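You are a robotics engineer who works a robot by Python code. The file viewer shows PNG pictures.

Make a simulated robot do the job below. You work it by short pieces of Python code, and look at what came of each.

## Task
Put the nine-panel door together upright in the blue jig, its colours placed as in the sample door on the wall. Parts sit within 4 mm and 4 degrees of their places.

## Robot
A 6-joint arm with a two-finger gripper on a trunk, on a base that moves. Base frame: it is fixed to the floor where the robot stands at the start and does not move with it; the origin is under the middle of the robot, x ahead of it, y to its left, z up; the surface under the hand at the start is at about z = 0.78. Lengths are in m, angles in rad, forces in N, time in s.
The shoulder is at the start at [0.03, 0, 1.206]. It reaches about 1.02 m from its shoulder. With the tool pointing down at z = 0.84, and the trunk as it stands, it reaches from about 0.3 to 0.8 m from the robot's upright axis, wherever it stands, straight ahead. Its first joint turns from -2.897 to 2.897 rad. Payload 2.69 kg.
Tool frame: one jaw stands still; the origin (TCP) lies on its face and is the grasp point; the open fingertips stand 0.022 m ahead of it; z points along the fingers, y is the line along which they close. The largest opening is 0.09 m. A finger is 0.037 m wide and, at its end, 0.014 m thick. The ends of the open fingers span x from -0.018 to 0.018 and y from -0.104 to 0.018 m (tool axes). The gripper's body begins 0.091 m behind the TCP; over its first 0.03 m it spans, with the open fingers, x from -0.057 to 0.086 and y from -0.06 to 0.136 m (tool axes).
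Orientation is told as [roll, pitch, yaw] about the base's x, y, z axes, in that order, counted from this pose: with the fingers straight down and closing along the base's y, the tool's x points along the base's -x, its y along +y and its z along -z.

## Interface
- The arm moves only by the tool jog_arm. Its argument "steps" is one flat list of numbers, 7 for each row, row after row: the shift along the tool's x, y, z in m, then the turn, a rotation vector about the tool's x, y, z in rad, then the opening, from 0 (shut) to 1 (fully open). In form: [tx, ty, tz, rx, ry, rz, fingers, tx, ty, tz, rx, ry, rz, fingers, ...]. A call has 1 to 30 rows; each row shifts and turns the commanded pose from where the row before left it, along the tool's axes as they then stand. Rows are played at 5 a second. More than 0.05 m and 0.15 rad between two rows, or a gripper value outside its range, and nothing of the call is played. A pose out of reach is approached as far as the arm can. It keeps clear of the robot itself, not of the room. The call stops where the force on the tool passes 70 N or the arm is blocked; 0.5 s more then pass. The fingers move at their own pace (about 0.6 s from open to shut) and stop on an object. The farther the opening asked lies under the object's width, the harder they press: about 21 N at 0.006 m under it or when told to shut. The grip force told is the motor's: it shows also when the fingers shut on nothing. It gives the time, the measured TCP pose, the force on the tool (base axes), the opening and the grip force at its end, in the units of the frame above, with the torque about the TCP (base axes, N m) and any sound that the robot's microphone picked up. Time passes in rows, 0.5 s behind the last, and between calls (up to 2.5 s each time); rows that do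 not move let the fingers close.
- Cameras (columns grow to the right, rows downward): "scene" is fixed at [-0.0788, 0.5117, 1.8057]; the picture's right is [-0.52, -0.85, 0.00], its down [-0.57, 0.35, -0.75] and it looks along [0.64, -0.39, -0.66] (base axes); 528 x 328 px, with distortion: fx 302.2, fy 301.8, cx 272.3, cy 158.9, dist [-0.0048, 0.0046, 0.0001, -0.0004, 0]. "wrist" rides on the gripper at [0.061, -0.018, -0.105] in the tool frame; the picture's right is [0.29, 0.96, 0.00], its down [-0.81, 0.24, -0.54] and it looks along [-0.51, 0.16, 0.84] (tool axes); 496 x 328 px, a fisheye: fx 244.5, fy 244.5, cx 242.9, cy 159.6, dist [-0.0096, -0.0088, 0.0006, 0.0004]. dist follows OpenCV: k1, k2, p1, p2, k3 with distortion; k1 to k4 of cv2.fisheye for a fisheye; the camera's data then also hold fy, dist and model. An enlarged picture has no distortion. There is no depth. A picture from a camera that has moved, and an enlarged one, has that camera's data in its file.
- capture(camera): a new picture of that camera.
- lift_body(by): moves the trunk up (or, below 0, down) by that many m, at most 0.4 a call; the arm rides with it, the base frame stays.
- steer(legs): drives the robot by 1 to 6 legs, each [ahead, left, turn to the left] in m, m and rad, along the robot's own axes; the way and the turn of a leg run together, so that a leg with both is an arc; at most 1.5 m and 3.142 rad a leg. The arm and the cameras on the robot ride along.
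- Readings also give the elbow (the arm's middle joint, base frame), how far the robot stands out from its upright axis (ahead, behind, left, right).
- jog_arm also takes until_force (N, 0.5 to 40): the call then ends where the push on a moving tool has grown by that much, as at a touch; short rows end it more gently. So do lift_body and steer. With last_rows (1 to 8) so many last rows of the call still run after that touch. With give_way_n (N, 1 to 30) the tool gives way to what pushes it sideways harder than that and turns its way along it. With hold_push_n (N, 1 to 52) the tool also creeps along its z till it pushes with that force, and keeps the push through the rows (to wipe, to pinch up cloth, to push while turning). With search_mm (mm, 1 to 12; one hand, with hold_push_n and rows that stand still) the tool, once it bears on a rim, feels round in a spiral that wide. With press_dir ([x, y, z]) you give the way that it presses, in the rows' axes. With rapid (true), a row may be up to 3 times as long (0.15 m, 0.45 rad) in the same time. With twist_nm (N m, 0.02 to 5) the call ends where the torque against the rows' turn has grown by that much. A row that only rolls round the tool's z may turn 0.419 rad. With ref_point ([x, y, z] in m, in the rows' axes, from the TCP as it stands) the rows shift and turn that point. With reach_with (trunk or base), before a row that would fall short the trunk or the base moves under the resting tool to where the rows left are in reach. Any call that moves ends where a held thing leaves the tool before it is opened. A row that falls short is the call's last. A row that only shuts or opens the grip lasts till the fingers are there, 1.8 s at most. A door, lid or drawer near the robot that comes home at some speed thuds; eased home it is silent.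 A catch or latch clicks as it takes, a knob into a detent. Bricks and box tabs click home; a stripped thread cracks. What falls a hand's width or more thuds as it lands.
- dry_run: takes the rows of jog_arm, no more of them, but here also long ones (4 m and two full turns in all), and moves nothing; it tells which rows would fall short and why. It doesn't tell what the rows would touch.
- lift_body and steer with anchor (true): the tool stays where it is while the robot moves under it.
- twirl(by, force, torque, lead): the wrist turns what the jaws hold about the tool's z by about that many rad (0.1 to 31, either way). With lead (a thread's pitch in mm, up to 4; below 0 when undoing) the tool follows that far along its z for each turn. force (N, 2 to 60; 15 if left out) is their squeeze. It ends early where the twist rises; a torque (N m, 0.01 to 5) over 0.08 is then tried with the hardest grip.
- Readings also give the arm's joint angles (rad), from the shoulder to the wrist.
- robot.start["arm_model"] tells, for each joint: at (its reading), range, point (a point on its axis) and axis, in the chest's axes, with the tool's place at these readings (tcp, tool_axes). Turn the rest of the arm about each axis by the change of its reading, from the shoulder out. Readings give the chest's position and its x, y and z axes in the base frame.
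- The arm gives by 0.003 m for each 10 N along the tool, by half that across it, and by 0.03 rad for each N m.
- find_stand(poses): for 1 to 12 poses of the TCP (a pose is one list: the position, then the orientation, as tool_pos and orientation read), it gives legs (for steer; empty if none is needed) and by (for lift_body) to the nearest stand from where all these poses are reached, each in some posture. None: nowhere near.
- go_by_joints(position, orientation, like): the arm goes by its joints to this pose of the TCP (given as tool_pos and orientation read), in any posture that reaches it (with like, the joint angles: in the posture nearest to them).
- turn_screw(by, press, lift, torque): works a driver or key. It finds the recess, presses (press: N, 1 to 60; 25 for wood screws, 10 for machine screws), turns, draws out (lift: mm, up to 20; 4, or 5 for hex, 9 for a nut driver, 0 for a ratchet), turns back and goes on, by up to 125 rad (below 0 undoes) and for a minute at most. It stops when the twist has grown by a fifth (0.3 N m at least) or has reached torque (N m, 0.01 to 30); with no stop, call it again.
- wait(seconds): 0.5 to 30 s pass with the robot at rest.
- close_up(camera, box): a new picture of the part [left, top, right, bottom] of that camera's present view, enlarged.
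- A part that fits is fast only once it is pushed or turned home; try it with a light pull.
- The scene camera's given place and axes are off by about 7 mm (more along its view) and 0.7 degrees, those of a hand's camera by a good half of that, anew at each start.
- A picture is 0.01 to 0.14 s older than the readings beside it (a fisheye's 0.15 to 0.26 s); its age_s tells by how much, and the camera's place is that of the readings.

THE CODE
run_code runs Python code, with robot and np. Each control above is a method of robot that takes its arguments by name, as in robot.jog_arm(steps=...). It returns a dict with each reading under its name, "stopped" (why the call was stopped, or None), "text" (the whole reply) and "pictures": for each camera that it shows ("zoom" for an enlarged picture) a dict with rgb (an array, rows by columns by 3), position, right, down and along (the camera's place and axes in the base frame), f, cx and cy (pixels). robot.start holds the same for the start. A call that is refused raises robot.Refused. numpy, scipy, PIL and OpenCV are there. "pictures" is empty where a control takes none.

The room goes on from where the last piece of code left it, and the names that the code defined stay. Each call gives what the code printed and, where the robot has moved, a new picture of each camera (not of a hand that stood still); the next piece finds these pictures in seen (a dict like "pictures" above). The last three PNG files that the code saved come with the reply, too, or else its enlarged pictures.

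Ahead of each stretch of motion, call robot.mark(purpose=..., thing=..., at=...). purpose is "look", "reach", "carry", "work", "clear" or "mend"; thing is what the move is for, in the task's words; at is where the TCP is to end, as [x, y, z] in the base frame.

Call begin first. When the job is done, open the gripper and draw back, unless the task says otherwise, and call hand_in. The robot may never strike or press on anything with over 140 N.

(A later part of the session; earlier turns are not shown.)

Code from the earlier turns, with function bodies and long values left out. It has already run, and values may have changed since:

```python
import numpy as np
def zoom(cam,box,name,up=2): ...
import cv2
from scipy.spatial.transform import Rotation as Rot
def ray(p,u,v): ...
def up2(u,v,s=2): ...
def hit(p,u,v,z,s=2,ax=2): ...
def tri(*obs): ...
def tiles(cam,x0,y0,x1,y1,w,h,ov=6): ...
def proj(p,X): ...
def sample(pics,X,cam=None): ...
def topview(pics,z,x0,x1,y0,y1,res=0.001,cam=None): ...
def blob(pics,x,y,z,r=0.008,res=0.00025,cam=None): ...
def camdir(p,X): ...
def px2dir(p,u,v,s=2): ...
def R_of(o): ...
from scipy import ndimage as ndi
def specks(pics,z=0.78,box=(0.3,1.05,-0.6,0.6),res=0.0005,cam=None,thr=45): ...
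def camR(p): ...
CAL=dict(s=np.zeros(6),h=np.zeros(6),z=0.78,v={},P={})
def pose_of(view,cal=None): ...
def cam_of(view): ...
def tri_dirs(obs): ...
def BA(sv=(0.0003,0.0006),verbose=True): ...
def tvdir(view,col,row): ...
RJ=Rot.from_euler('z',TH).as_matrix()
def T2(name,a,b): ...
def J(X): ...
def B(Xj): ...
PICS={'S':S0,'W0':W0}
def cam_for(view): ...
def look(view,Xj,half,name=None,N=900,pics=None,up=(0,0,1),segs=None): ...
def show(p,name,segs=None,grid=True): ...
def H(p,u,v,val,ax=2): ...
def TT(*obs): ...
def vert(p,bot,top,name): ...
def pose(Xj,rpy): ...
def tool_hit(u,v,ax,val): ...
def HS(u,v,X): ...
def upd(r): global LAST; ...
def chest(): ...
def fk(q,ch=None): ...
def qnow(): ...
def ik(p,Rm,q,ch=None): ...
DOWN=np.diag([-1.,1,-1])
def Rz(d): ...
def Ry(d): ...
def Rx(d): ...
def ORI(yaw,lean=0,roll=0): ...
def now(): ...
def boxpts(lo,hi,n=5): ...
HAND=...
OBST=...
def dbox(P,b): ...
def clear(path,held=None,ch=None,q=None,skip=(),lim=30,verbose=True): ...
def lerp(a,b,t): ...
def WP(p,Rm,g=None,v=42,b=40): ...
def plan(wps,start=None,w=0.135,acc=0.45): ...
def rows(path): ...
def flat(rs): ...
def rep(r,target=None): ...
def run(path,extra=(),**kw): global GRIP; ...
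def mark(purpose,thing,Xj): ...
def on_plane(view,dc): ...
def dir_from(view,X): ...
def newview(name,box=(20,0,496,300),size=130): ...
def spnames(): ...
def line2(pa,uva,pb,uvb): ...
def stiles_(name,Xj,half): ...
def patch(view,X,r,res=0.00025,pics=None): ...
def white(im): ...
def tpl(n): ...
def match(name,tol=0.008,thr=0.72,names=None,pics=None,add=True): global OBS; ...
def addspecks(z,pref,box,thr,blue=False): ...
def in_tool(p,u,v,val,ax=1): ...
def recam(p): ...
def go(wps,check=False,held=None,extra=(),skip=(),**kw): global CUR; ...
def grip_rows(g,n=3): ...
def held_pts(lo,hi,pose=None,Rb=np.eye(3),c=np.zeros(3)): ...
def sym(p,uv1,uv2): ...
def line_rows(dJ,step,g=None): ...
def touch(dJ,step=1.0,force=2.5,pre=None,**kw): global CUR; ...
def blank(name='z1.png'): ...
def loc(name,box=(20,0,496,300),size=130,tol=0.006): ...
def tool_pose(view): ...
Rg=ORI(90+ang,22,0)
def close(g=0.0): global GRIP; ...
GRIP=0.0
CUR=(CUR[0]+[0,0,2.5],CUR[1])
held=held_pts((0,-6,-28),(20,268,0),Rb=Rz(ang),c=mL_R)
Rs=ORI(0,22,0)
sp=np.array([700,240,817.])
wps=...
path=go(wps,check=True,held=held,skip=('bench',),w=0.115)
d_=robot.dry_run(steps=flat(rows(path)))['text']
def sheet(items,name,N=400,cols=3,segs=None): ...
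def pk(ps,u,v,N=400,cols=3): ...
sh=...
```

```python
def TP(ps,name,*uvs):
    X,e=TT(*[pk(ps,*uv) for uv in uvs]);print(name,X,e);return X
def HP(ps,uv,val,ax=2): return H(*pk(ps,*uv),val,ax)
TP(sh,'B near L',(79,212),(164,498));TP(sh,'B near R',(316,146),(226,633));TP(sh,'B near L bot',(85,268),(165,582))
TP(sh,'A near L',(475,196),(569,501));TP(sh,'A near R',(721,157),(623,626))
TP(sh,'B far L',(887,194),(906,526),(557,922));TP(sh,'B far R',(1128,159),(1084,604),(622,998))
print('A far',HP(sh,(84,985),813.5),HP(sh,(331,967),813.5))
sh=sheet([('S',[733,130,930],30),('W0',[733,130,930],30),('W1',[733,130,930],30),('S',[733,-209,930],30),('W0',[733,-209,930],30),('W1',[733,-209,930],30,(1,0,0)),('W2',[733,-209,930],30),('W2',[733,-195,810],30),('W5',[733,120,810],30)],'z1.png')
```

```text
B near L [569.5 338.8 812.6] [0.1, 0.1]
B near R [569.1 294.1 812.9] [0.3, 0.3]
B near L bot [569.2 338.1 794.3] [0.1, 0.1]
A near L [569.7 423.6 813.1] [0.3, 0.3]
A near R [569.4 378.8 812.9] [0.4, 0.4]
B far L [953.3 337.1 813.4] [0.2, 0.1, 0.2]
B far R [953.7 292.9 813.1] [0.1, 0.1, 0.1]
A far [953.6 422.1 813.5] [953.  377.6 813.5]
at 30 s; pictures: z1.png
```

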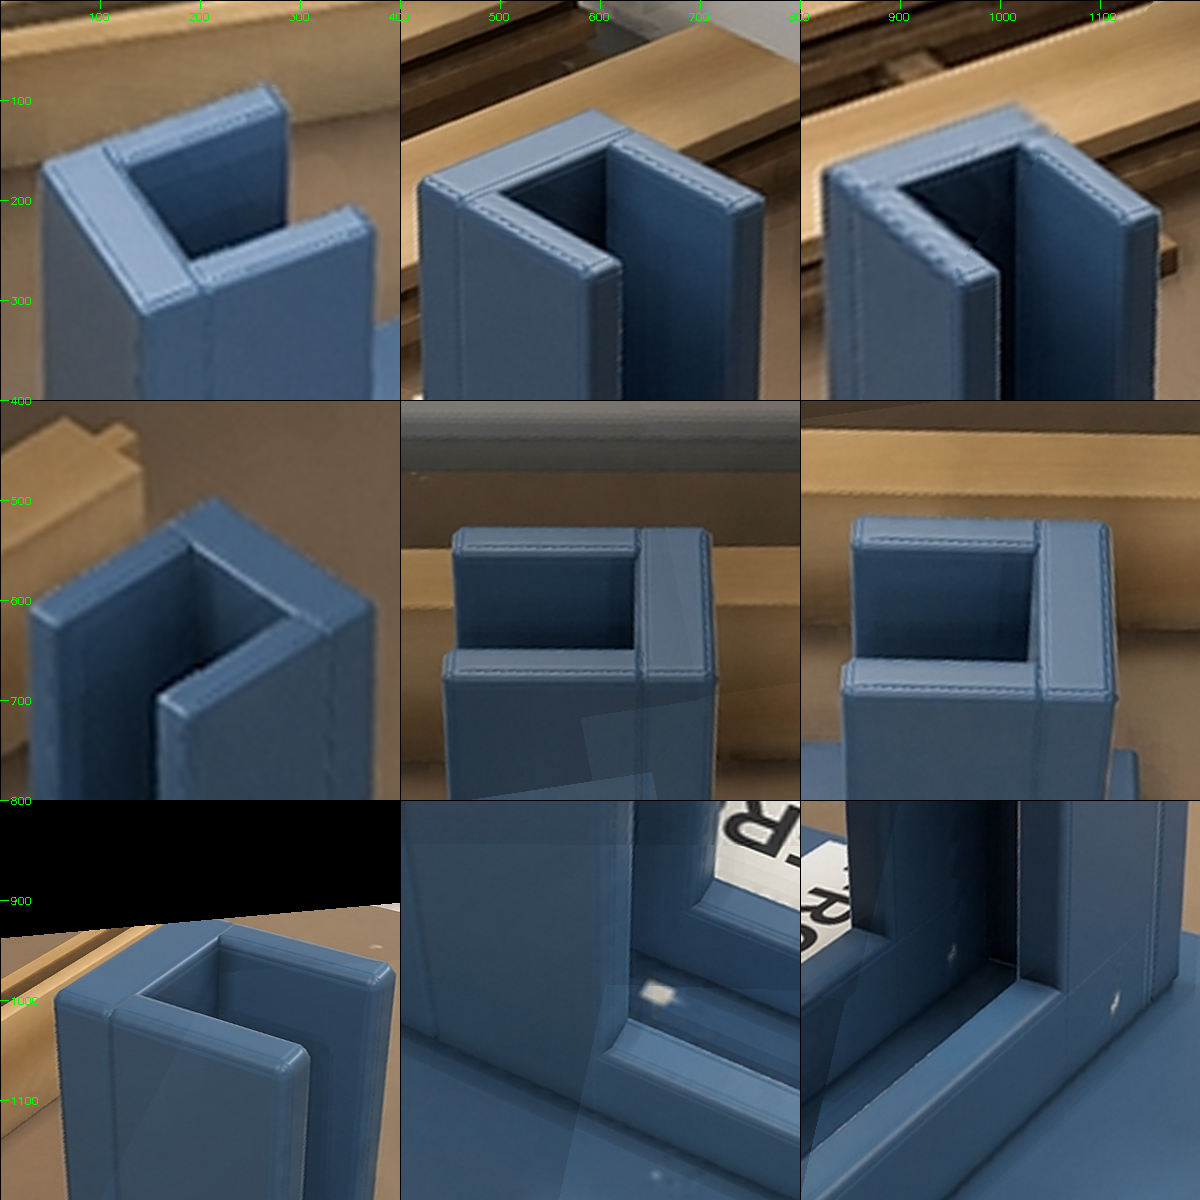

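```python
TP(sh,'L back inner',(121,166),(609,151),(1020,151));TP(sh,'L front inner',(192,263),(499,192),(897,186))
TP(sh,'R back inner',(192,546),(636,549),(1035,551),(140,995));TP(sh,'R front inner',(298,617),(634,649),(1030,661),(219,946))
TP(sh,'L seam front',(203,288),(461,203));TP(sh,'R seam front',(330,632),(642,677),(1041,694));TP(sh,'R seam back',(177,520),(641,529),(1042,521))
def boxsegs(lo,hi,Rb=np.eye(3),c=np.zeros(3)):
    C=np.array([[x,y,z] for x in (lo[0],hi[0]) for y in (lo[1],hi[1]) for z in (lo[2],hi[2])],float)@Rb.T+c
    return [(C[i],C[j]) for i in range(8) for j in range(i+1,8) if bin(i^j).count('1')==1]
def jigsegs(X0,Y0,yaw,w,hs,zt,t=7,cl=28,ew=10,zf=799.5,zc=811.5):
    Rb=Rz(yaw);c=np.array([X0,Y0,0]);S=[]
    for s in (1,-1):
        S+=boxsegs((-w/2-t,s*hs,zf),(w/2+t,s*(hs+ew),zt),Rb,c)
        for k in (1,-1): S+=boxsegs((k*w/2,s*(hs-cl),zf),(k*(w/2+t),s*hs,zt),Rb,c)
    for k in (1,-1): S+=boxsegs((k*w/2,-hs,zf),(k*(w/2+t),hs,zc),Rb,c)
    return S
```

```text
L back inner [742.5 138.2 931.6] [0.5, 0.2, 0.4]
L front inner [719.8 138.  932.7] [0.4, 0.2, 0.2]
R back inner [ 740.7 -214.4  932.9] [0.2, 0.5, 0.3, 0.1]
R front inner [ 718.7 -214.1  932.2] [1.1, 0.2, 0.9, 0.6]
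L seam front [713.7 139.1 932.9] [0.1, 0.1]
R seam front [ 711.3 -215.   933.7] [0.3, 0.2, 0.5]
R seam back [ 744.7 -215.4  934.7] [0.2, 0.3, 0.2]
at 30 s; pictures: none, as the robot has not moved
```

```python
TH=np.radians(3.54);RJn=Rot.from_euler('z',TH).as_matrix();Cv=RJn.T@RJ
CUR=(Cv@CUR[0],Cv@CUR[1]);RJ=RJn
for nm,P in dict(L=[731.15,138.1,932.5],R=[729.7,-214.3,932.5],Bn=[569.3,338.6,813],Bf=[953.5,337.1,813],An=[569.5,378.8,813],Af=[953.3,377.6,813]).items(): print(nm,(Cv@P).round(1))
segs=jigsegs(730.6,-35.0,0,21.5,176.2,933)
items=[('S',[731,133,930],26),('W0',[731,133,930],26),('W5',[731,133,922],26),('S',[731,-206,930],26),('W1',[731,-206,930],26,(1,0,0)),('W2',[731,-206,930],26),('W3',[731,-192,810],30),('W2',[731,-192,810],30),('W5',[731,123,810],30)]
sh=sheet(items,'z1.png',segs=segs)
```

```text
L [730.6 141.2 932.5]
R [ 730.6 -211.2  932.5]
Bn [567.9 341.  813. ]
Bf [952.1 341.1 813. ]
An [567.9 381.2 813. ]
Af [951.7 381.6 813. ]
at 30 s; pictures: z1.png
```

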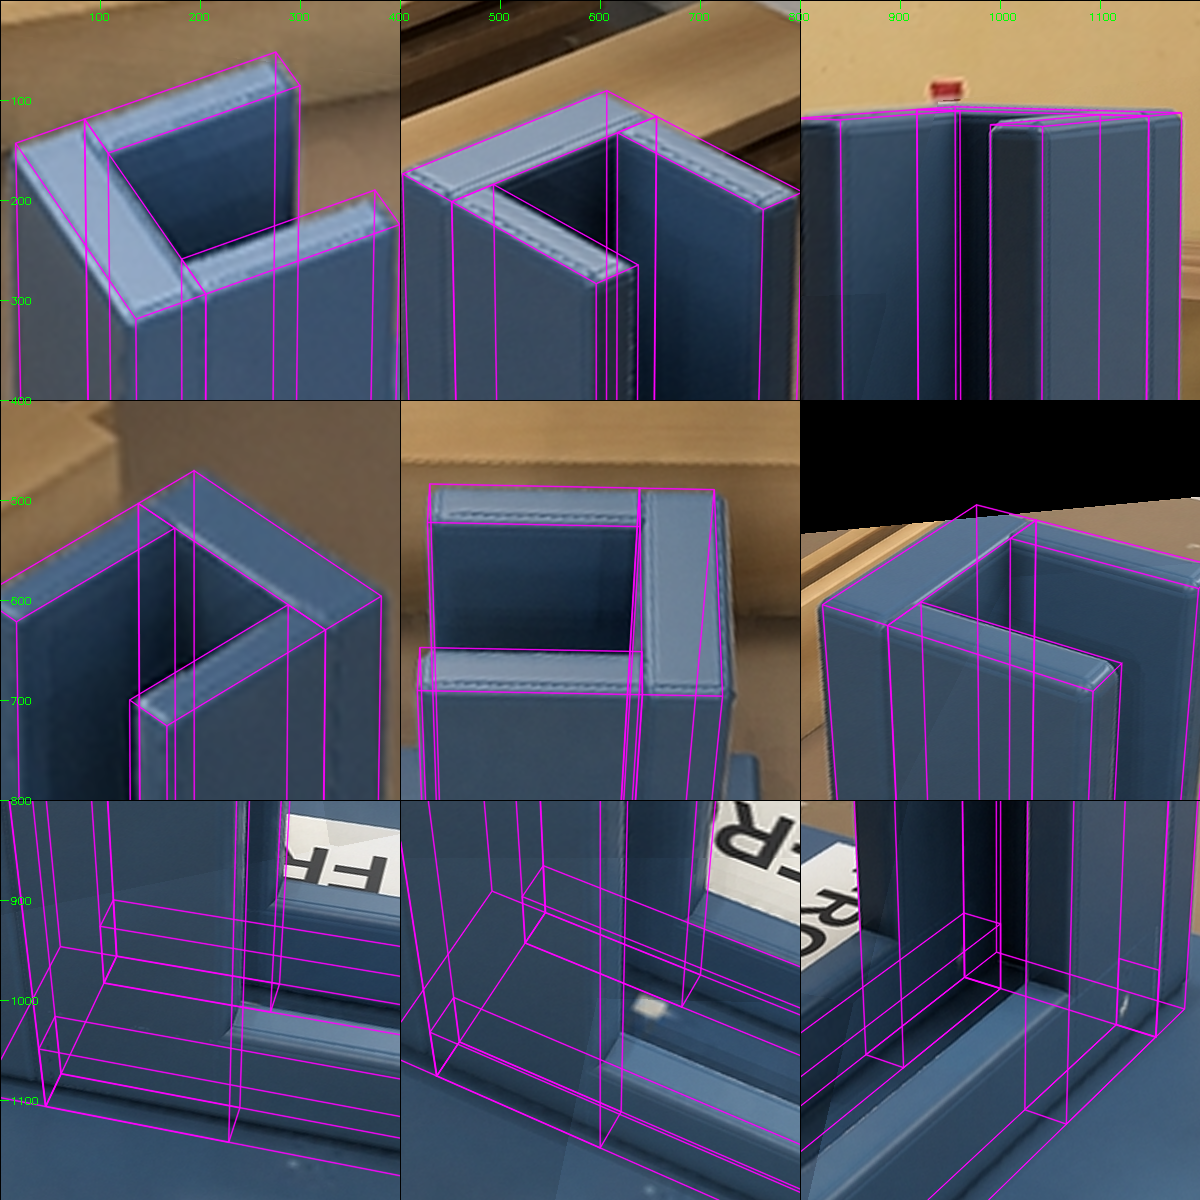

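```python
CUR=(CUR[0]+[-0.7,2.5,0.8],CUR[1]);print(CUR[0],now()[0])
def release(g):
    global GRIP
    r=upd(robot.jog_arm(steps=flat(grip_rows(g,1))));GRIP=g;rep(r,CUR);return r
OBST['midL']=((660,222,785),(935,247,814))
gp=np.array([768,341.8,813.5]);Rg=ORI(0)
p0,R0_=CUR
wps=[WP(p0+[0,2,48],R0_,v=25,b=25),WP(gp+[-25,-25,75],ORI(0,5),g=0.6,b=25,v=34),WP(gp+[0,4,48],Rg,g=0.66,v=25)]
mark('clear','middle rail',p0+[0,2,48]);release(0.355)
go(wps,check=True)
mark('reach','left stile',gp);r=go(wps)
tp,tR=loc('W8')
```

```text
[698.2886 245.43   815.5   ] [700.352  246.4267 814.9   ]
t=31.6 p=[699.5 246.  815.5] F=[1.8 0.5 3.4] T=[ 0.03 -0.06  0.02] open=32.1 grip=0.0 q=[-0.51  1.05  1.71 -1.47  0.16  1.88] err=[1.2 0.5 0. ] rot=[ 0.05 -0.23 -0.03]
  > mean force: [0.35, 0.47, 0.45]
  > joints allow a turn about the tool's z of: [1.222, -4.887]
rows 8
ikerr 0.0000 qmin [-0.54  0.97  0.85 -1.4   0.16  0.47] qmax [-0.51  1.31  1.73  0.    0.98  1.81] dq 0.55 {}
t=34.4 p=[769.2 344.2 859.8] F=[ 1.1 -0.3 -0.2] T=[0. 0. 0.] open=59.3 grip=0.1 q=[-0.54  1.29  0.88  0.    0.97  0.48] err=[ 1.2 -1.6 -1.7] rot=[ 0.17  0.11 -0.27]
  > joints allow a turn about the tool's z of: [2.443, -3.491]
W8 cand 7 matched 7 mean off [ 1.25 -0.27]
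W8 cand 8 matched 8 mean off [-0.   -0.01]
hand [ 3.2  -1.75 -4.   -5.42  0.72  4.48] z 785.64 rms 0.34
vision [768.7 343.2 861. ] minus CUR [ 0.7 -2.6 -0.5] [ 0.06  0.22 -0.24] e [-0.4 -0.2 -0.9 -0.3 -0.2  0.6]
at 34 s; pictures: scene, wrist, 186_zoom.png, 187_zoom.png, 188_zoom.png
```

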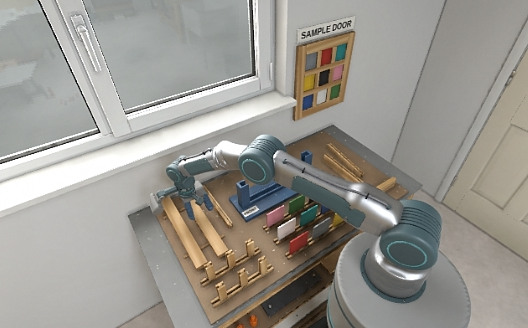

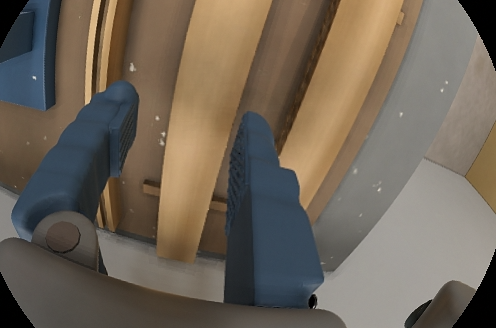

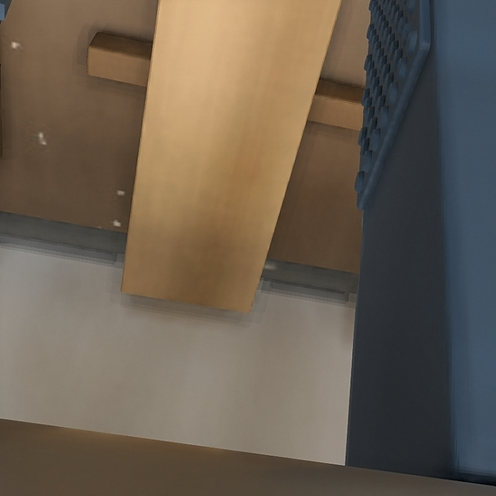

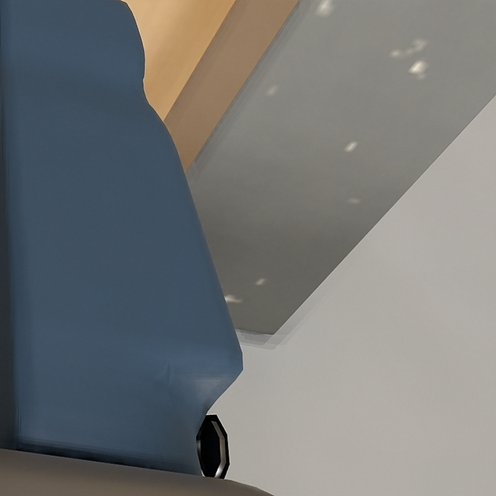

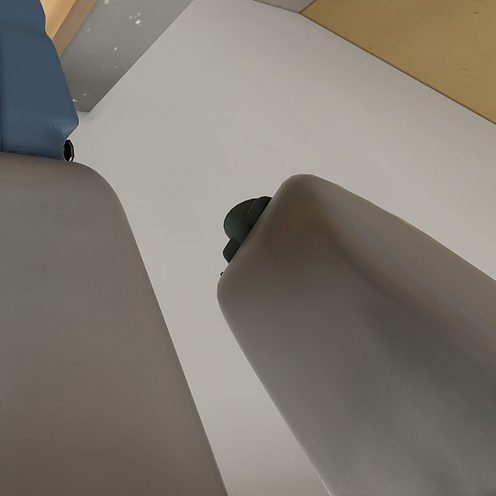

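```python
def prof(view,P0,P1,sd,hw=4,res=0.05,pics=None,n=40):
    P0,P1,sd=[np.array(x,float) for x in (P0,P1,sd)];s=np.arange(-hw,hw+1e-9,res)
    Xj=P0+np.linspace(0,1,n)[:,None,None]*(P1-P0)+s[None,:,None]*sd
    im=sample(pics or PICS[view],Xj@RJ.T/1000,cam_of(view)).astype(float);ok=(im.sum(2)>0).all(1)
    return s,(im[ok].mean(0) if ok.sum()>3 else None)
def edge(view,P0,P1,sd,hw=4,pics=None,sg=None,k=2,minamp=6):
    s,I=prof(view,P0,P1,sd,hw,pics=pics)
    if I is None: return []
    sg=sg or (0.3 if view[0]=='S' else 0.12)
    G=ndi.gaussian_filter1d(I,sg/0.05,axis=0,order=1,mode='nearest')*sg/0.05*2.5;g=np.linalg.norm(G,axis=1)/1.732
    pk_=[i for i in range(1,len(s)-1) if g[i]>=g[i-1] and g[i]>g[i+1] and g[i]>minamp];pk_=sorted(pk_,key=lambda i:-g[i])[:k]
    return [(round(float(s[i]),2),int(g[i]*np.sign(G[i].sum()))) for i in sorted(pk_)]
for X in (720,750,820,880,940):
    print(X,'L',edge('W8',[X-8,341,813],[X+8,341,813],[0,1,0]),'R',edge('W8',[X-8,296.5,813],[X+8,296.5,813],[0,1,0]))
print('end',edge('W8',[952,305,813],[952,335,813],[1,0,0]))
a=look('W8',[790,320,813],110,'z1.png',up=(1,0,0))
```

```text
720 L [(-0.05, -20), (0.45, -27)] R [(-0.25, -10), (0.15, 32)]
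750 L [(-0.0, -17), (0.45, -23)] R [(0.15, 23), (0.4, 21)]
820 L [(0.45, -26)] R [(-0.3, -8), (0.15, 38)]
880 L [(0.4, -54), (0.95, 8)] R [(-0.4, -8), (0.15, 48)]
940 L [(0.25, -9)] R [(0.1, -7), (0.6, 10)]
end []
at 34 s; pictures: z1.png
```

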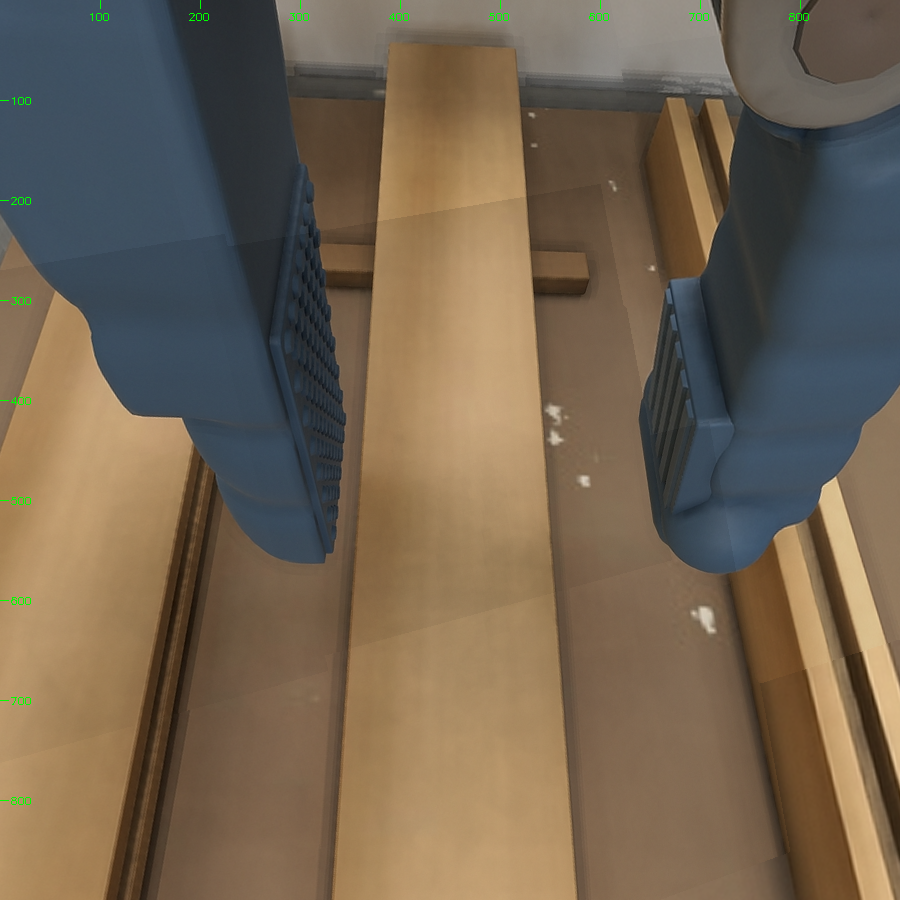

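```python
CUR=tool_pose('W8')
gp=np.array([768,342.6,814.5]);Rg=ORI(0)
mark('reach','left stile',gp)
r=go([WP(gp+[0,1.2,22],Rg,v=22,b=8),WP(gp,Rg,v=8)])
if r['wrist_force'][2]<2: r=close()
```

```text
t=35.7 p=[767.6 345.4 814.8] F=[-0.4  0.3 -0.1] T=[0.   0.02 0.  ] open=59.3 grip=0.0 q=[-0.54  1.38  0.83 -0.    0.92  0.48] err=[-0.4  2.8  0.3] rot=[ 0.12 -0.34  0.3 ]
  > joints allow a turn about the tool's z of: [2.443, -3.491]
t=37.0 p=[767.7 345.4 814.8] F=[ 0.9 -0.2 -0.4] T=[-0.07  0.12 -0.01] open=44.2 grip=21.2 q=[-0.54  1.38  0.83 -0.    0.93  0.48] err=[-0.3  2.8  0.3] rot=[ 0.12 -0.34  0.3 ]
  > mean force: [0.26, -0.12, 0.16]
  > joints allow a turn about the tool's z of: [2.443, -3.491]
at 37 s; pictures: scene, wrist
```

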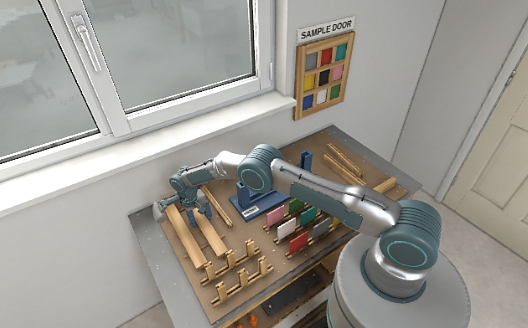

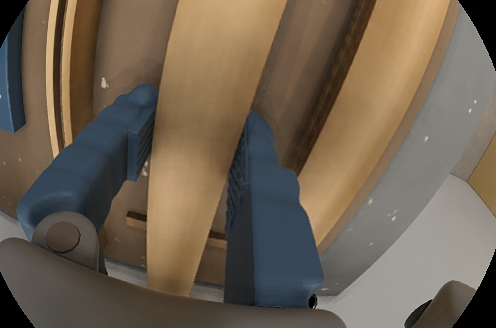

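```python
tp,tR=loc('W9')
def stile_edges(view,Ys,z,Xs):
    for X in Xs: print(X,[edge(view,[X-8,Y,z],[X+8,Y,z],[0,1,0],k=1) for Y in Ys])
stile_edges('W9',(341.4,296.6),813.3,(715,740,820,880,930))
held=held_pts((568,296.6,793.6),(952,341.4,813.3))
def jpath(q0,q1,n=30):
    out=[]
    for t in np.linspace(0,1,n):
        P,Q,_,_=fk(q0+(q1-q0)*t);out.append((J(P),RJ.T@Q))
    return out
def clear_j(q0,q1,held,lim=60,skip=()):
    best={}
    for k,t in enumerate(np.linspace(0,1,31)):
        q=q0+(q1-q0)*t;P,Q,pts,axs=fk(q);p=J(P);Rm=RJ.T@Q;pj=np.array([J(x) for x in pts]);aj=axs@RJ
        parts={n:(p+v@Rm.T,0) for n,v in HAND.items()};parts['wrist']=(pj[4]+np.outer(np.linspace(-25,25,5),aj[4]),55);parts['fore']=(pj[4]+np.outer(np.linspace(0,1,14),pj[3]-pj[4]),52)
        if held is not None: parts['held']=(p+held@Rm.T,0)
        for n,(P,rad) in parts.items():
            for m,b in OBST.items():
                if m in skip: continue
                d=dbox(P,b).min()-rad
                if d<best.get((n,m),(lim,))[0]: best[(n,m)]=(round(float(d)),k)
    print(best)
OBST['stiles']=((566,380,785),(953,427,814));OBST['postL']=((713,112,780),(748,152,934));OBST['postR']=((713,-222,780),(748,-182,934));OBST['jigbase']=((658,-243,780),(808,171,816))
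lift=[WP([762,340,915],Rg,b=50,v=32),WP([700,315,1020],ORI(0,8))]
path=go(lift,check=True,held=held,skip=('bench',));q0=clear(path,verbose=False)[-1]
q1,e=ik(B([719.5,140.4,1180]),RJ@ORI(0,90),np.array([-0.3,0.4,2.2,0.3,-1.0,-0.1]));print(q0,q1,e);clear_j(q0,q1,held)
q2,e=ik(B([719.5,140.4,1000]),RJ@ORI(0,90),q1);print(q2);clear([(np.array([719.5,140.4,z]),ORI(0,90)) for z in (1180,1100,1000)],q=q1,lim=70)
```

```text
W9 cand 5 matched 5 mean off [-1.22  0.56]
W9 cand 5 matched 5 mean off [-0.01  0.  ]
hand [ 3.18 -1.7  -4.01 -5.43  0.92  4.2 ] z 785.58 rms 0.34
vision [767.5 343.6 814.7] minus CUR [-0.5  1.   0.2] [-0.02 -0.22  0.31] e [ 0.1 -0.1  0.5  0.  -0.2  1.7]
715 [[(1.5, -26)], [(1.8, 30)]]
740 [[(1.6, -28)], [(1.9, 33)]]
820 [[(1.8, -37)], [(2.1, 48)]]
880 [[(1.95, -61)], [(2.3, 48)]]
930 [[(2.0, -8)], [(2.4, -15)]]
rows 8
ikerr 0.0001 qmin [-0.57  0.79  0.8  -0.09  0.76  0.47] qmax [-0.53  1.39  1.47  0.    0.97  0.57] dq 0.16 {('held', 'muntins'): (26, 4)}
[-0.5659  0.7899  1.4684 -0.0948  0.7606  0.5689] [-0.4028  0.5577  2.3057  0.3534 -1.3103 -0.0922] 3.4265412480813853e-06
{('held', 'sill'): (25, 8), ('held', 'muntins'): (39, 6), ('held', 'postL'): (6, 26)}
[-0.4038  1.0431  2.153   0.3425 -1.6235  0.0213]
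ikerr 0.0001 qmin [-0.4   0.56  2.15  0.34 -1.62 -0.09] qmax [-0.4   1.04  2.31  0.35 -1.31  0.02] dq 0.27 {('body', 'panels'): (64, 2), ('cam', 'panels'): (35, 2), ('wrist', 'panels'): (67, 2)}
at 37 s; pictures: 202_zoom.png, 203_zoom.png, 204_zoom.png
```

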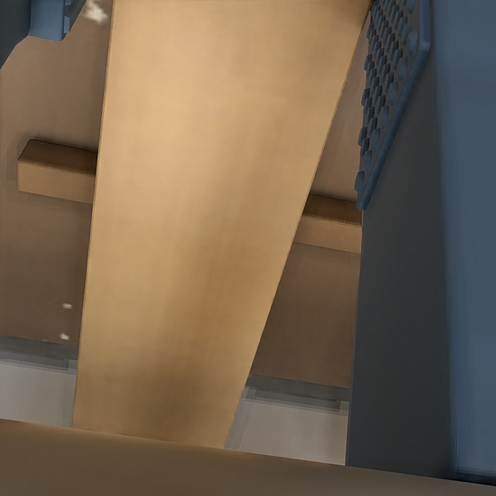

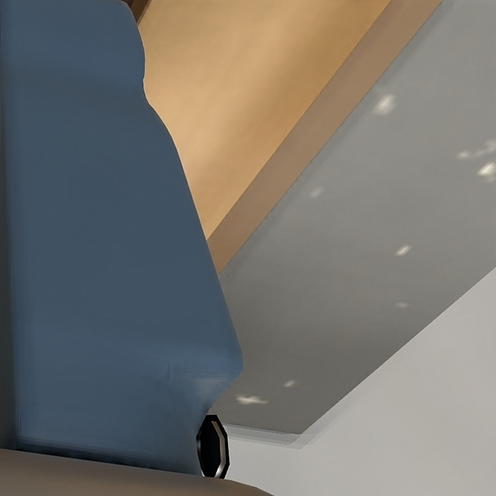

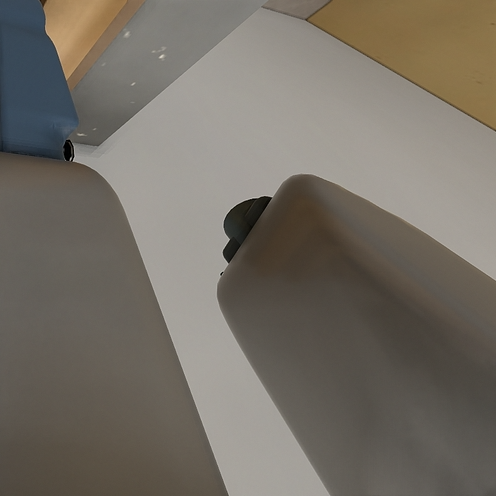

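```python
CUR=tool_pose('W9');held=held_pts((568,298.5,793.6),(952,343.2,813.3))
for s_,e_ in [([660,310,1050],[715,140.4,1220]),([650,300,1060],[719.5,140.4,1215]),([650,300,1070],[719.5,140.4,1230])]:
    lift=[WP([764,342,945],Rg,b=60,v=32),WP(s_,ORI(0,6))]
    path=go(lift,check=True,held=held,skip=('bench',));q0=clear(path,verbose=False)[-1]
    q1,e=ik(B(e_),RJ@ORI(0,90),np.array([-0.3,0.4,2.2,0.3,-1.0,-0.1]));print(q0,q1,e);clear_j(q0,q1,held,lim=90)
```

```text
rows 10
ikerr 0.0000 qmin [-0.58  0.68  0.81 -0.07  0.79  0.47] qmax [-0.53  1.39  1.58  0.    0.99  0.57] dq 0.16 {}
[-0.584   0.6828  1.5797 -0.071   0.787   0.5701] [-0.4065  0.4485  2.3202  0.3677 -1.2221 -0.1284] 3.050441096197864e-08
{('held', 'sill'): (61, 7), ('held', 'muntins'): (56, 10), ('held', 'postL'): (40, 25)}
rows 10
ikerr 0.0000 qmin [-0.58  0.64  0.81 -0.07  0.78  0.47] qmax [-0.53  1.39  1.63  0.    0.99  0.56] dq 0.16 {}
[-0.5777  0.6408  1.6276 -0.0706  0.7808  0.5638] [-0.4026  0.4668  2.3081  0.3628 -1.2274 -0.1246] 3.965360890553759e-08
{('held', 'sill'): (70, 7), ('held', 'muntins'): (58, 10), ('held', 'postL'): (36, 25)}
rows 10
ikerr 0.0000 qmin [-0.58  0.63  0.81 -0.07  0.8   0.47] qmax [-0.53  1.39  1.62  0.    0.99  0.56] dq 0.16 {}
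[-0.5777  0.6271  1.6213 -0.0692  0.8007  0.5618] [-0.4026  0.4291  2.3064  0.3681 -1.1906 -0.1397] 5.090692730005632e-05
{('held', 'sill'): (75, 7), ('held', 'muntins'): (70, 10), ('held', 'postL'): (50, 25)}
at 37 s; pictures: none, as the robot has not moved
```

```python
mark('carry','left stile',[719.5,141,1000])
r=go([WP([764,342,945],Rg,b=60,v=32),WP([650,300,1070],ORI(0,6))])
def inhand(name,pics=None):
    """register a wrist view in the tool's own frame"""
    return newview(name,box=(100,0,360,310),size=135)
def edge_t(view,P0,P1,sd,**kw):
    tp,tR=tool_pose(view);return edge(view,tp+tR@np.array(P0,float),tp+tR@np.array(P1,float),tR@np.array(sd,float),**kw)
inhand('H1')
for v in ('W9','H1'):
    print(v,[(x,edge_t(v,[x-8,-0.5,1.4],[x+8,-0.5,1.4],[0,1,0],k=1),edge_t(v,[x-8,-45,1.4],[x+8,-45,1.4],[0,1,0],k=1)) for x in (55,30,-60,-110,-150)])
```

```text
t=39.4 p=[ 649.2  300.  1068.8] F=[-0.2  0.5 -2.2] T=[ 0.06 -0.01 -0.04] open=44.2 grip=20.8 q=[-0.58  0.62  1.63 -0.07  0.8   0.57] err=[-0.8 -0.  -1.2] rot=[-0.06 -0.02 -0.17]
  > joints allow a turn about the tool's z of: [2.443, -3.491]
W9 [(55, [(0.1, -28)], [(0.05, 31)]), (30, [(0.05, -27)], [(-0.0, 30)]), (-60, [(-0.25, -56)], [(-0.15, 67)]), (-110, [(-0.4, -61)], [(-0.15, 49)]), (-150, [(-0.55, -16)], [(0.15, 10)])]
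H1 [(55, [(-0.3, -23)], [(0.25, 23)]), (30, [(-0.35, -26)], [(0.25, 25)]), (-60, [(-0.45, -33)], [(0.25, 34)]), (-110, [(-0.35, -56)], [(-0.05, 37)]), (-150, [(-0.4, -80)], [(-0.1, 54)])]
at 39 s; pictures: scene, wrist, 209_zoom.png, 210_zoom.png, 211_zoom.png
```

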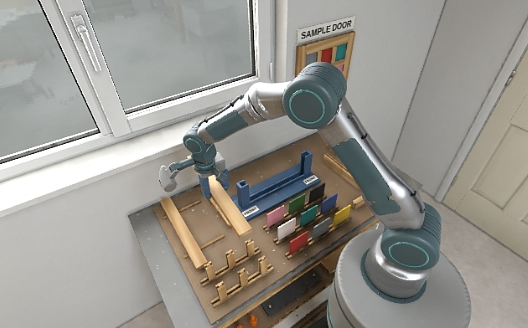

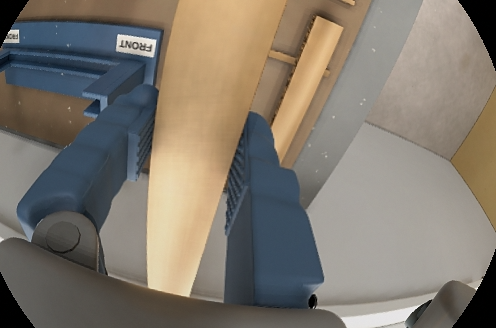

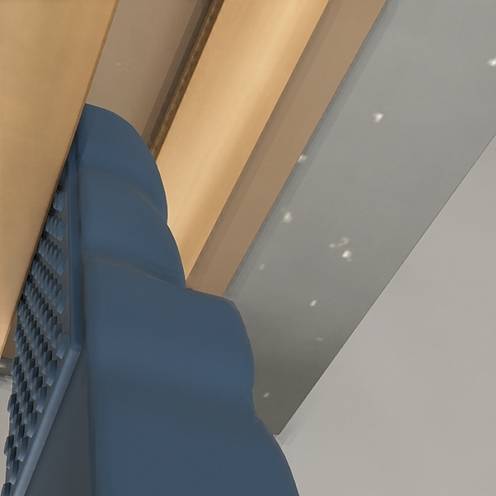

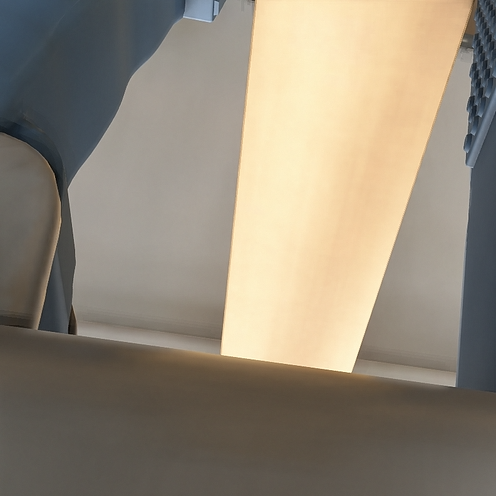

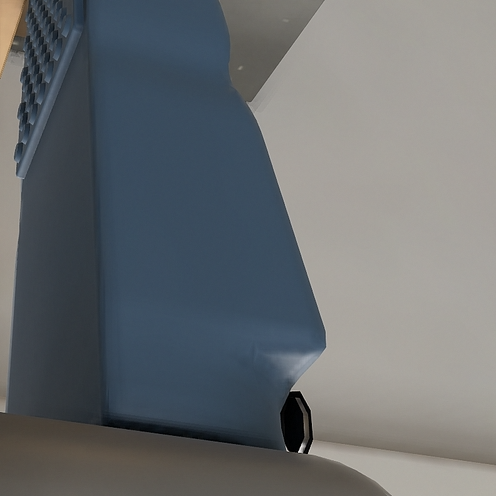

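```python
tp,tR=loc('W10')
def fit_box(specs,pose,prior=(3,3,3,1.5,1.5,1.5),hws=(2.5,1.5,1.0,1.0),chunk=22,verbose=True,minamp=6):
    """specs: (view,pics,P0,P1[,polarity]) in the object's frame; pose=(c,R) in J. Returns the fitted pose."""
    c0,R0_=pose;x=np.zeros(6);pr=np.array(prior,float)*np.r_[1,1,1,[np.pi/180]*3]
    for hw in hws:
        c=c0+x[:3];Rm=Rot.from_rotvec(x[3:]).as_matrix()@R0_;A=[];b=[];tag=[]
        for k,sp_ in enumerate(specs):
            view,pics,P0,P1=sp_[:4];P0=c+Rm@np.array(P0,float);P1=c+Rm@np.array(P1,float);o=J(pose_of(view)[0]);n=max(1,int(round(np.linalg.norm(P1-P0)/chunk)))
            for i in range(n):
                a_,b_=P0+(P1-P0)*i/n,P0+(P1-P0)*(i+1)/n;m=(a_+b_)/2;nn=np.cross(b_-a_,m-o);nn/=np.linalg.norm(nn)
                E=edge(view,a_,b_,nn,hw=hw,pics=pics,k=2,minamp=minamp)
                if not E: continue
                e=max(E,key=lambda e:abs(e[1]));A.append(np.r_[nn,np.cross(m-c,nn)]);b.append(e[0]);tag.append(k)
        A=np.array(A);b=np.array(b);w=np.ones(len(b))
        for it in range(8):
            Hh=A.T@(A*w[:,None])/0.2**2+np.diag(1/pr**2);dx=np.linalg.solve(Hh,A.T@(w*b)/0.2**2-x/pr**2);res=b-A@dx;w=1/(1+(res/0.35)**2)**2 if it>1 else 1/(1+(res/1.0)**2)
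        x=x+dx
    sd=np.sqrt(np.diag(np.linalg.inv(Hh)))
    if verbose:
        print('shift',x[:3].round(2),'+-',sd[:3].round(2),'rot',np.degrees(x[3:]).round(2),'+-',np.degrees(sd[3:]).round(2))
        print(' res',{k:(int((np.array(tag)==k).sum()),float(np.median(res[np.array(tag)==k]).round(2))) for k in sorted(set(tag))})
    return c0+x[:3],Rot.from_rotvec(x[3:]).as_matrix()@R0_
stiles_('S10',tp,230)
SL=384.;SW=44.6;ST=19.7
# stile frame = tool frame at the grip: x from -184.5 (top) to 199.5 (bottom), y -45.3..-0.7, z 1.4..21.1
lo=np.array([-184.5,-45.2,1.4]);hi=np.array([199.5,-0.6,21.1])
segs=boxsegs(lo,hi,tR,tp)
sh=sheet([('S',tp+tR@[199,-23,10],40,None,PICS['S10']),('S',tp+tR@[80,-23,10],60,None,PICS['S10']),('S',tp+tR@[-184,-23,10],40,None,PICS['S10'])],'z1.png',segs=segs)
```

```text
W10 cand 6 matched 6 mean off [-2.17 -1.26]
W10 cand 6 matched 6 mean off [-0.01  0.  ]
hand [ 3.32 -1.6  -3.9  -5.65  1.05  3.98] z 785.59 rms 0.34
vision [ 649.6  300.1 1068.8] minus CUR [-0.4  0.1 -1.2] [-0.04 -0.   -0.18] e [ 0.8  1.1  0.7  0.6 -1.4  0.2]
at 39 s; pictures: z1.png
```

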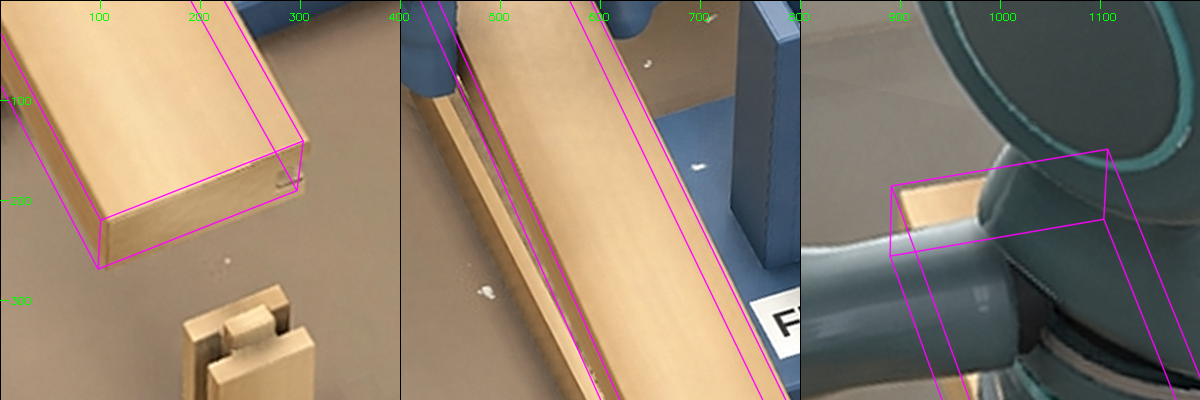

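```python
def P3(ix,iy,iz): return [(lo,hi)[ix][0] if ix in(0,1) else ix,(lo,hi)[iy][1],(lo,hi)[iz][2]]
S_=PICS['S10']
specs=[('W10',None,P3(58,0,0),P3(22,0,0)),('W10',None,P3(58,1,0),P3(22,1,0)),('W10',None,P3(-55,0,0),P3(-160,0,0)),('W10',None,P3(-55,1,0),P3(-160,1,0)),
 ('S',S_,P3(195,0,0),P3(60,0,0)),('S',S_,P3(195,1,1),P3(130,1,1)),('S',S_,P3(195,1,0),P3(50,1,0)),
 ('S',S_,[199.5,-3,21.1],[199.5,-43,21.1]),('S',S_,[199.5,-3,1.4],[199.5,-36,1.4]),('S',S_,[-184.5,-2,1.4],[-184.5,-15,1.4])]
c_,R_=fit_box(specs,(tp,tR))
print('in tool: shift',(tR.T@(c_-tp)).round(2),'rot',np.degrees(Rot.from_matrix(tR.T@R_).as_rotvec()).round(2))
INH=(tR.T@(c_-tp),tR.T@R_)
print('bottom centre in tool',INH[0]+INH[1]@[199.5,-22.9,11.25])
sh=sheet([('S',tp+tR@[199,-23,10],40,None,PICS['S10']),('S',tp+tR@[80,-23,10],60,None,PICS['S10']),('S',tp+tR@[-184,-23,10],40,None,PICS['S10'])],'z1.png',segs=boxsegs(lo,hi,R_,c_))
```

```text
shift [-2.13 -0.48  1.11] +- [0.33 0.08 0.42] rot [1.21 0.35 0.29] +- [0.4  0.09 0.05]
 res {0: (1, -0.23), 1: (2, 0.32), 2: (5, 0.48), 3: (5, -0.0), 4: (6, 0.05), 5: (3, -0.13), 6: (7, -0.03), 7: (2, -0.16), 8: (1, 0.21), 9: (1, 0.08)}
in tool: shift [ 2.   -0.49 -1.32] rot [-1.23  0.36 -0.16]
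bottom centre in tool [201.5053 -23.7079   9.1772]
at 39 s; pictures: z1.png
```

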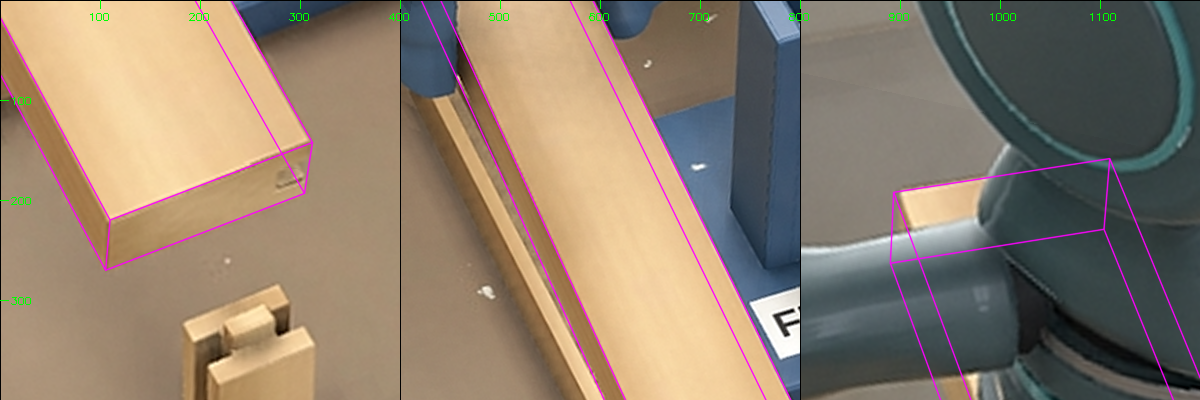

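```python
CUR=tool_pose('W10')
def rpy(RJ_tool):
    import warnings
    with warnings.catch_warnings():
        warnings.simplefilter('ignore');return [float(x) for x in Rot.from_matrix(RJ@RJ_tool@DOWN).as_euler('xyz')]
def joints_to(p,Rm,qg):
    global CUR
    q,e=ik(B(p),RJ@Rm,np.array(qg));like=[q[0],q[1],0,q[2],q[3],q[4],q[5]]
    o=rpy(Rm);assert np.abs(R_of(o)-RJ@Rm).max()<1e-5
    r=upd(robot.go_by_joints(position=[float(x) for x in B(p)],orientation=o,like=[float(x) for x in like]));CUR=(np.array(p,float),Rm);rep(r,CUR);return r
r=joints_to([720,140,1230],ORI(0,90),[-0.3,0.4,2.2,0.3,-1.0,-0.1])
stiles_('S11',[730,120,1170],290)
a=look('S',[730,120,1170],290,'z1.png',pics=PICS['S11'],N=1000)
```

```text
Traceback (most recent call last):
  File "code52", line 12, in <module>
    r=joints_to([720,140,1230],ORI(0,90),[-0.3,0.4,2.2,0.3,-1.0,-0.1])
  File "code52", line 11, in joints_to
    r=upd(robot.go_by_joints(position=[float(x) for x in B(p)],orientation=o,like=[float(x) for x in like]));CUR=(np.array(p,float),Rm);rep(r,CUR);return r
          ~~~~~~~~~~~~~~~~~~^^^^^^^^^^^^^^^^^^^^^^^^^^^^^^^^^^^^^^^^^^^^^^^^^^^^^^^^^^^^^^^^^^^^^^^^^^^^^^^
Refused: it found no way there; nothing moved
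at 39 s; pictures: scene, wrist
```

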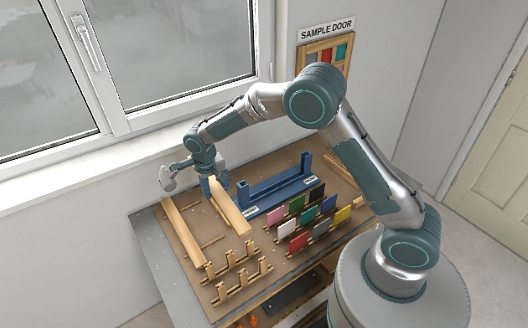

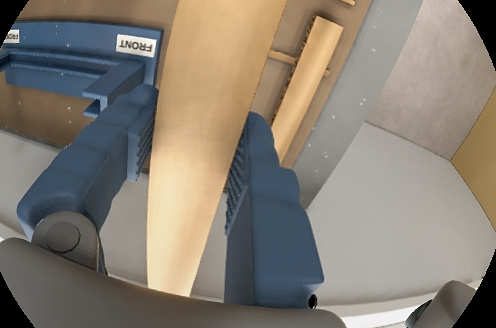

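```python
q0=qnow();q1,e=ik(B([720,140,1230]),RJ@ORI(0,90),np.array([-0.3,0.4,2.2,0.3,-1.0,-0.1]))
jp=jpath(q0,q1,18);path=[(p,Rm,0.0) for p,Rm in jp]
print(robot.dry_run(steps=flat(rows(path)))['text'])
for z in (1230,1150,1000):
    print(z,robot.find_stand(poses=[list(B([720,140,z]))+rpy(ORI(0,90))])['text'])
path2=path+plan([WP([720,140,1000],ORI(0,90))],start=path[-1][:2])[1:]
print(len(path2),robot.dry_run(steps=flat(rows(path2)))['text'])
```

```text
every row is in reach
1230 legs: []
by: 0.0
1150 legs: []
by: 0.0
1000 legs: []
by: 0.0
26 every row is in reach
at 39 s; pictures: scene, wrist
```

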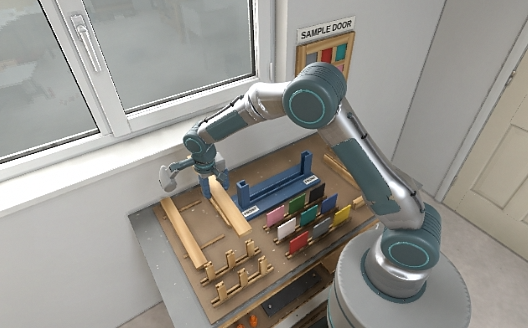

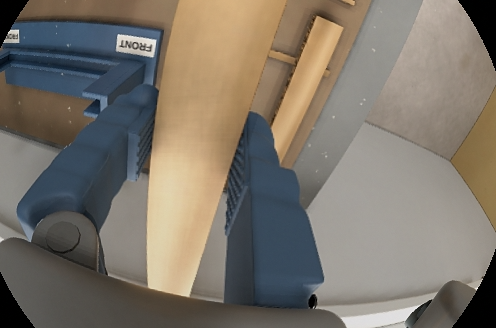

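```python
def via_joints(q1,n=12,upto=1.0):
    jp=jpath(qnow(),q1,n+1);p0,Q0=jp[0];out=[]
    for k,(p,Rm) in enumerate(jp[1:int(n*upto)+1]):
        out.append(WP(CUR[0]+CUR[1]@Q0.T@(p-p0),CUR[1]@Q0.T@Rm,b=100))
    return out
wps=via_joints(q1,12,0.92)+[WP([720,139.5,1205],ORI(0,90),b=20,v=30),WP([720,139.5,1153],ORI(0,90),v=24)]
OBST_=dict(OBST)
path=plan(wps,start=CUR,w=0.11)
hp=np.array([p+held@Rm.T for p,Rm,_ in path]);print(len(path),{m:round(float(dbox(hp,b).min())) for m,b in OBST.items() if dbox(hp,b).min()<80},dbox(hp,OBST['postL']).min(1).round(0))
d_=robot.dry_run(steps=flat(rows(path)))['text'];print(d_)
if 'every row' in d_:
    r=go(wps,w=0.11)
    stiles_('S11',[730,120,1130],290)
    a=look('S',[730,120,1130],290,'z1.png',pics=PICS['S11'],N=1000)
```

```text
20 {'sill': 74, 'postL': 19, 'muntins': 69} [157. 158. 159. 159. 157. 154. 149. 141. 131. 118. 102.  84.  63.  49.  52.  64.  69.  52.  30.  19.]
every row is in reach
t=43.5 p=[ 720.9  139.5 1153. ] F=[-0.1 -1.6 -2.3] T=[ 0.06 -0.01  0.  ] open=44.2 grip=20.8 q=[-0.4   0.63  2.3   0.35 -1.37 -0.07] err=[ 0.9 -0.   0. ] rot=[0.09 0.05 0.24]
  > joints allow a turn about the tool's z of: [2.967, -2.793]
at 43 s; pictures: scene, wrist, z1.png
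```

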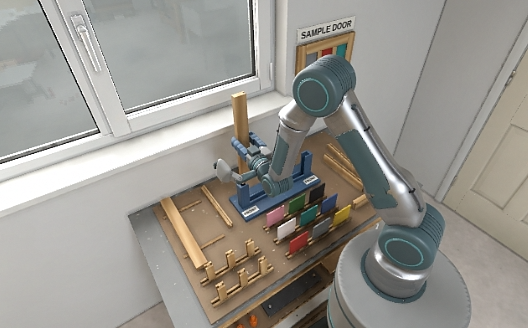

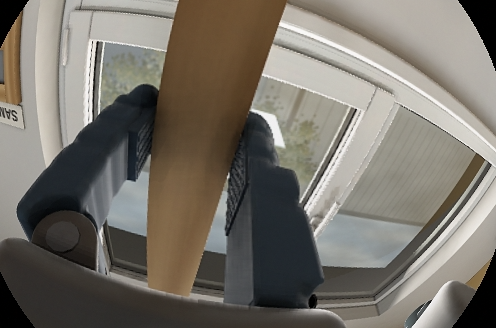

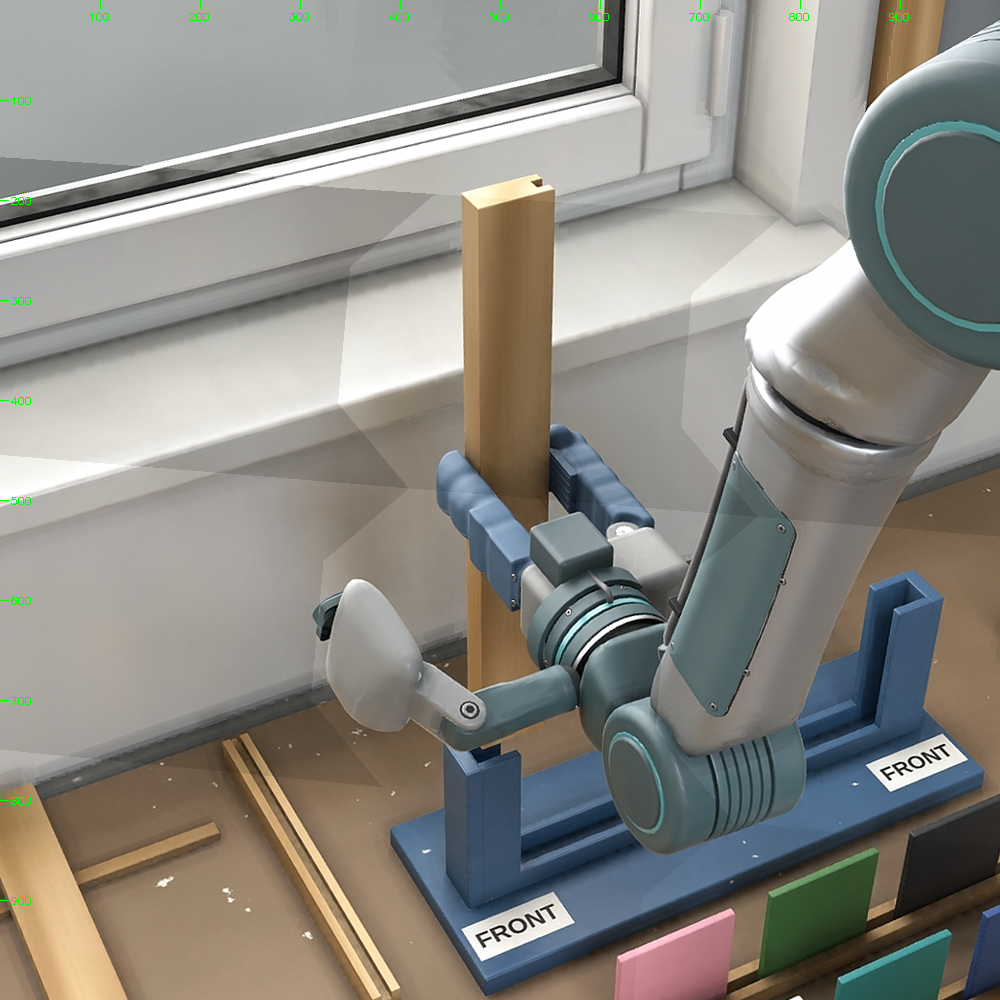

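```python
newview('H2',box=(100,0,360,310),size=135)
tp,tR=tool_pose('H2');print('cam-derived',tp,np.degrees(Rot.from_matrix(tR@CUR[1].T).as_rotvec()),'reading',now()[0],'CUR',CUR[0])
for v in ('H2',):
    print(v,[(x,edge_t(v,[x-8,-0.5,1.4],[x+8,-0.5,1.4],[0,1,0],k=1),edge_t(v,[x-8,-45,1.4],[x+8,-45,1.4],[0,1,0],k=1)) for x in (55,30,-60,-110,-150)])
tp=(tp+now()[0]+CUR[0])/3;tR=Rot.from_matrix([tR,now()[1],CUR[1]]).mean().as_matrix()
S_=PICS['S11'];segs=boxsegs(lo,hi,tR,tp)+jigsegs(730.6,-35.0,0,21.5,176.2,933,t=6.3)
sh=sheet([('S',tp+tR@[199,-23,10],45,None,S_),('S',tp+tR@[110,-23,10],50,None,S_),('S',tp+tR@[-184,-23,10],35,None,S_)],'z1.png',N=500,segs=segs)
sh=sheet([('S',tp+tR@[199,-23,10],45,None,S_),('S',tp+tR@[110,-23,10],50,None,S_),('S',tp+tR@[-184,-23,10],35,None,S_)],'z2.png',N=500)
```

```text
cam-derived [ 719.419   138.8688 1152.8463] [0.0999 0.1556 0.2051] reading [ 720.8862  139.4547 1153.    ] CUR [ 720.   139.5 1153. ]
H2 [(55, [(0.2, 102)], [(0.15, -95)]), (30, [(0.15, 60)], [(0.15, -67)]), (-60, [(-0.15, 43)], [(0.2, -66)]), (-110, [(0.05, -88)], [(0.15, 59)]), (-150, [(-0.05, -83)], [(0.15, 52)])]
at 43 s; pictures: z1.png, z2.png
```

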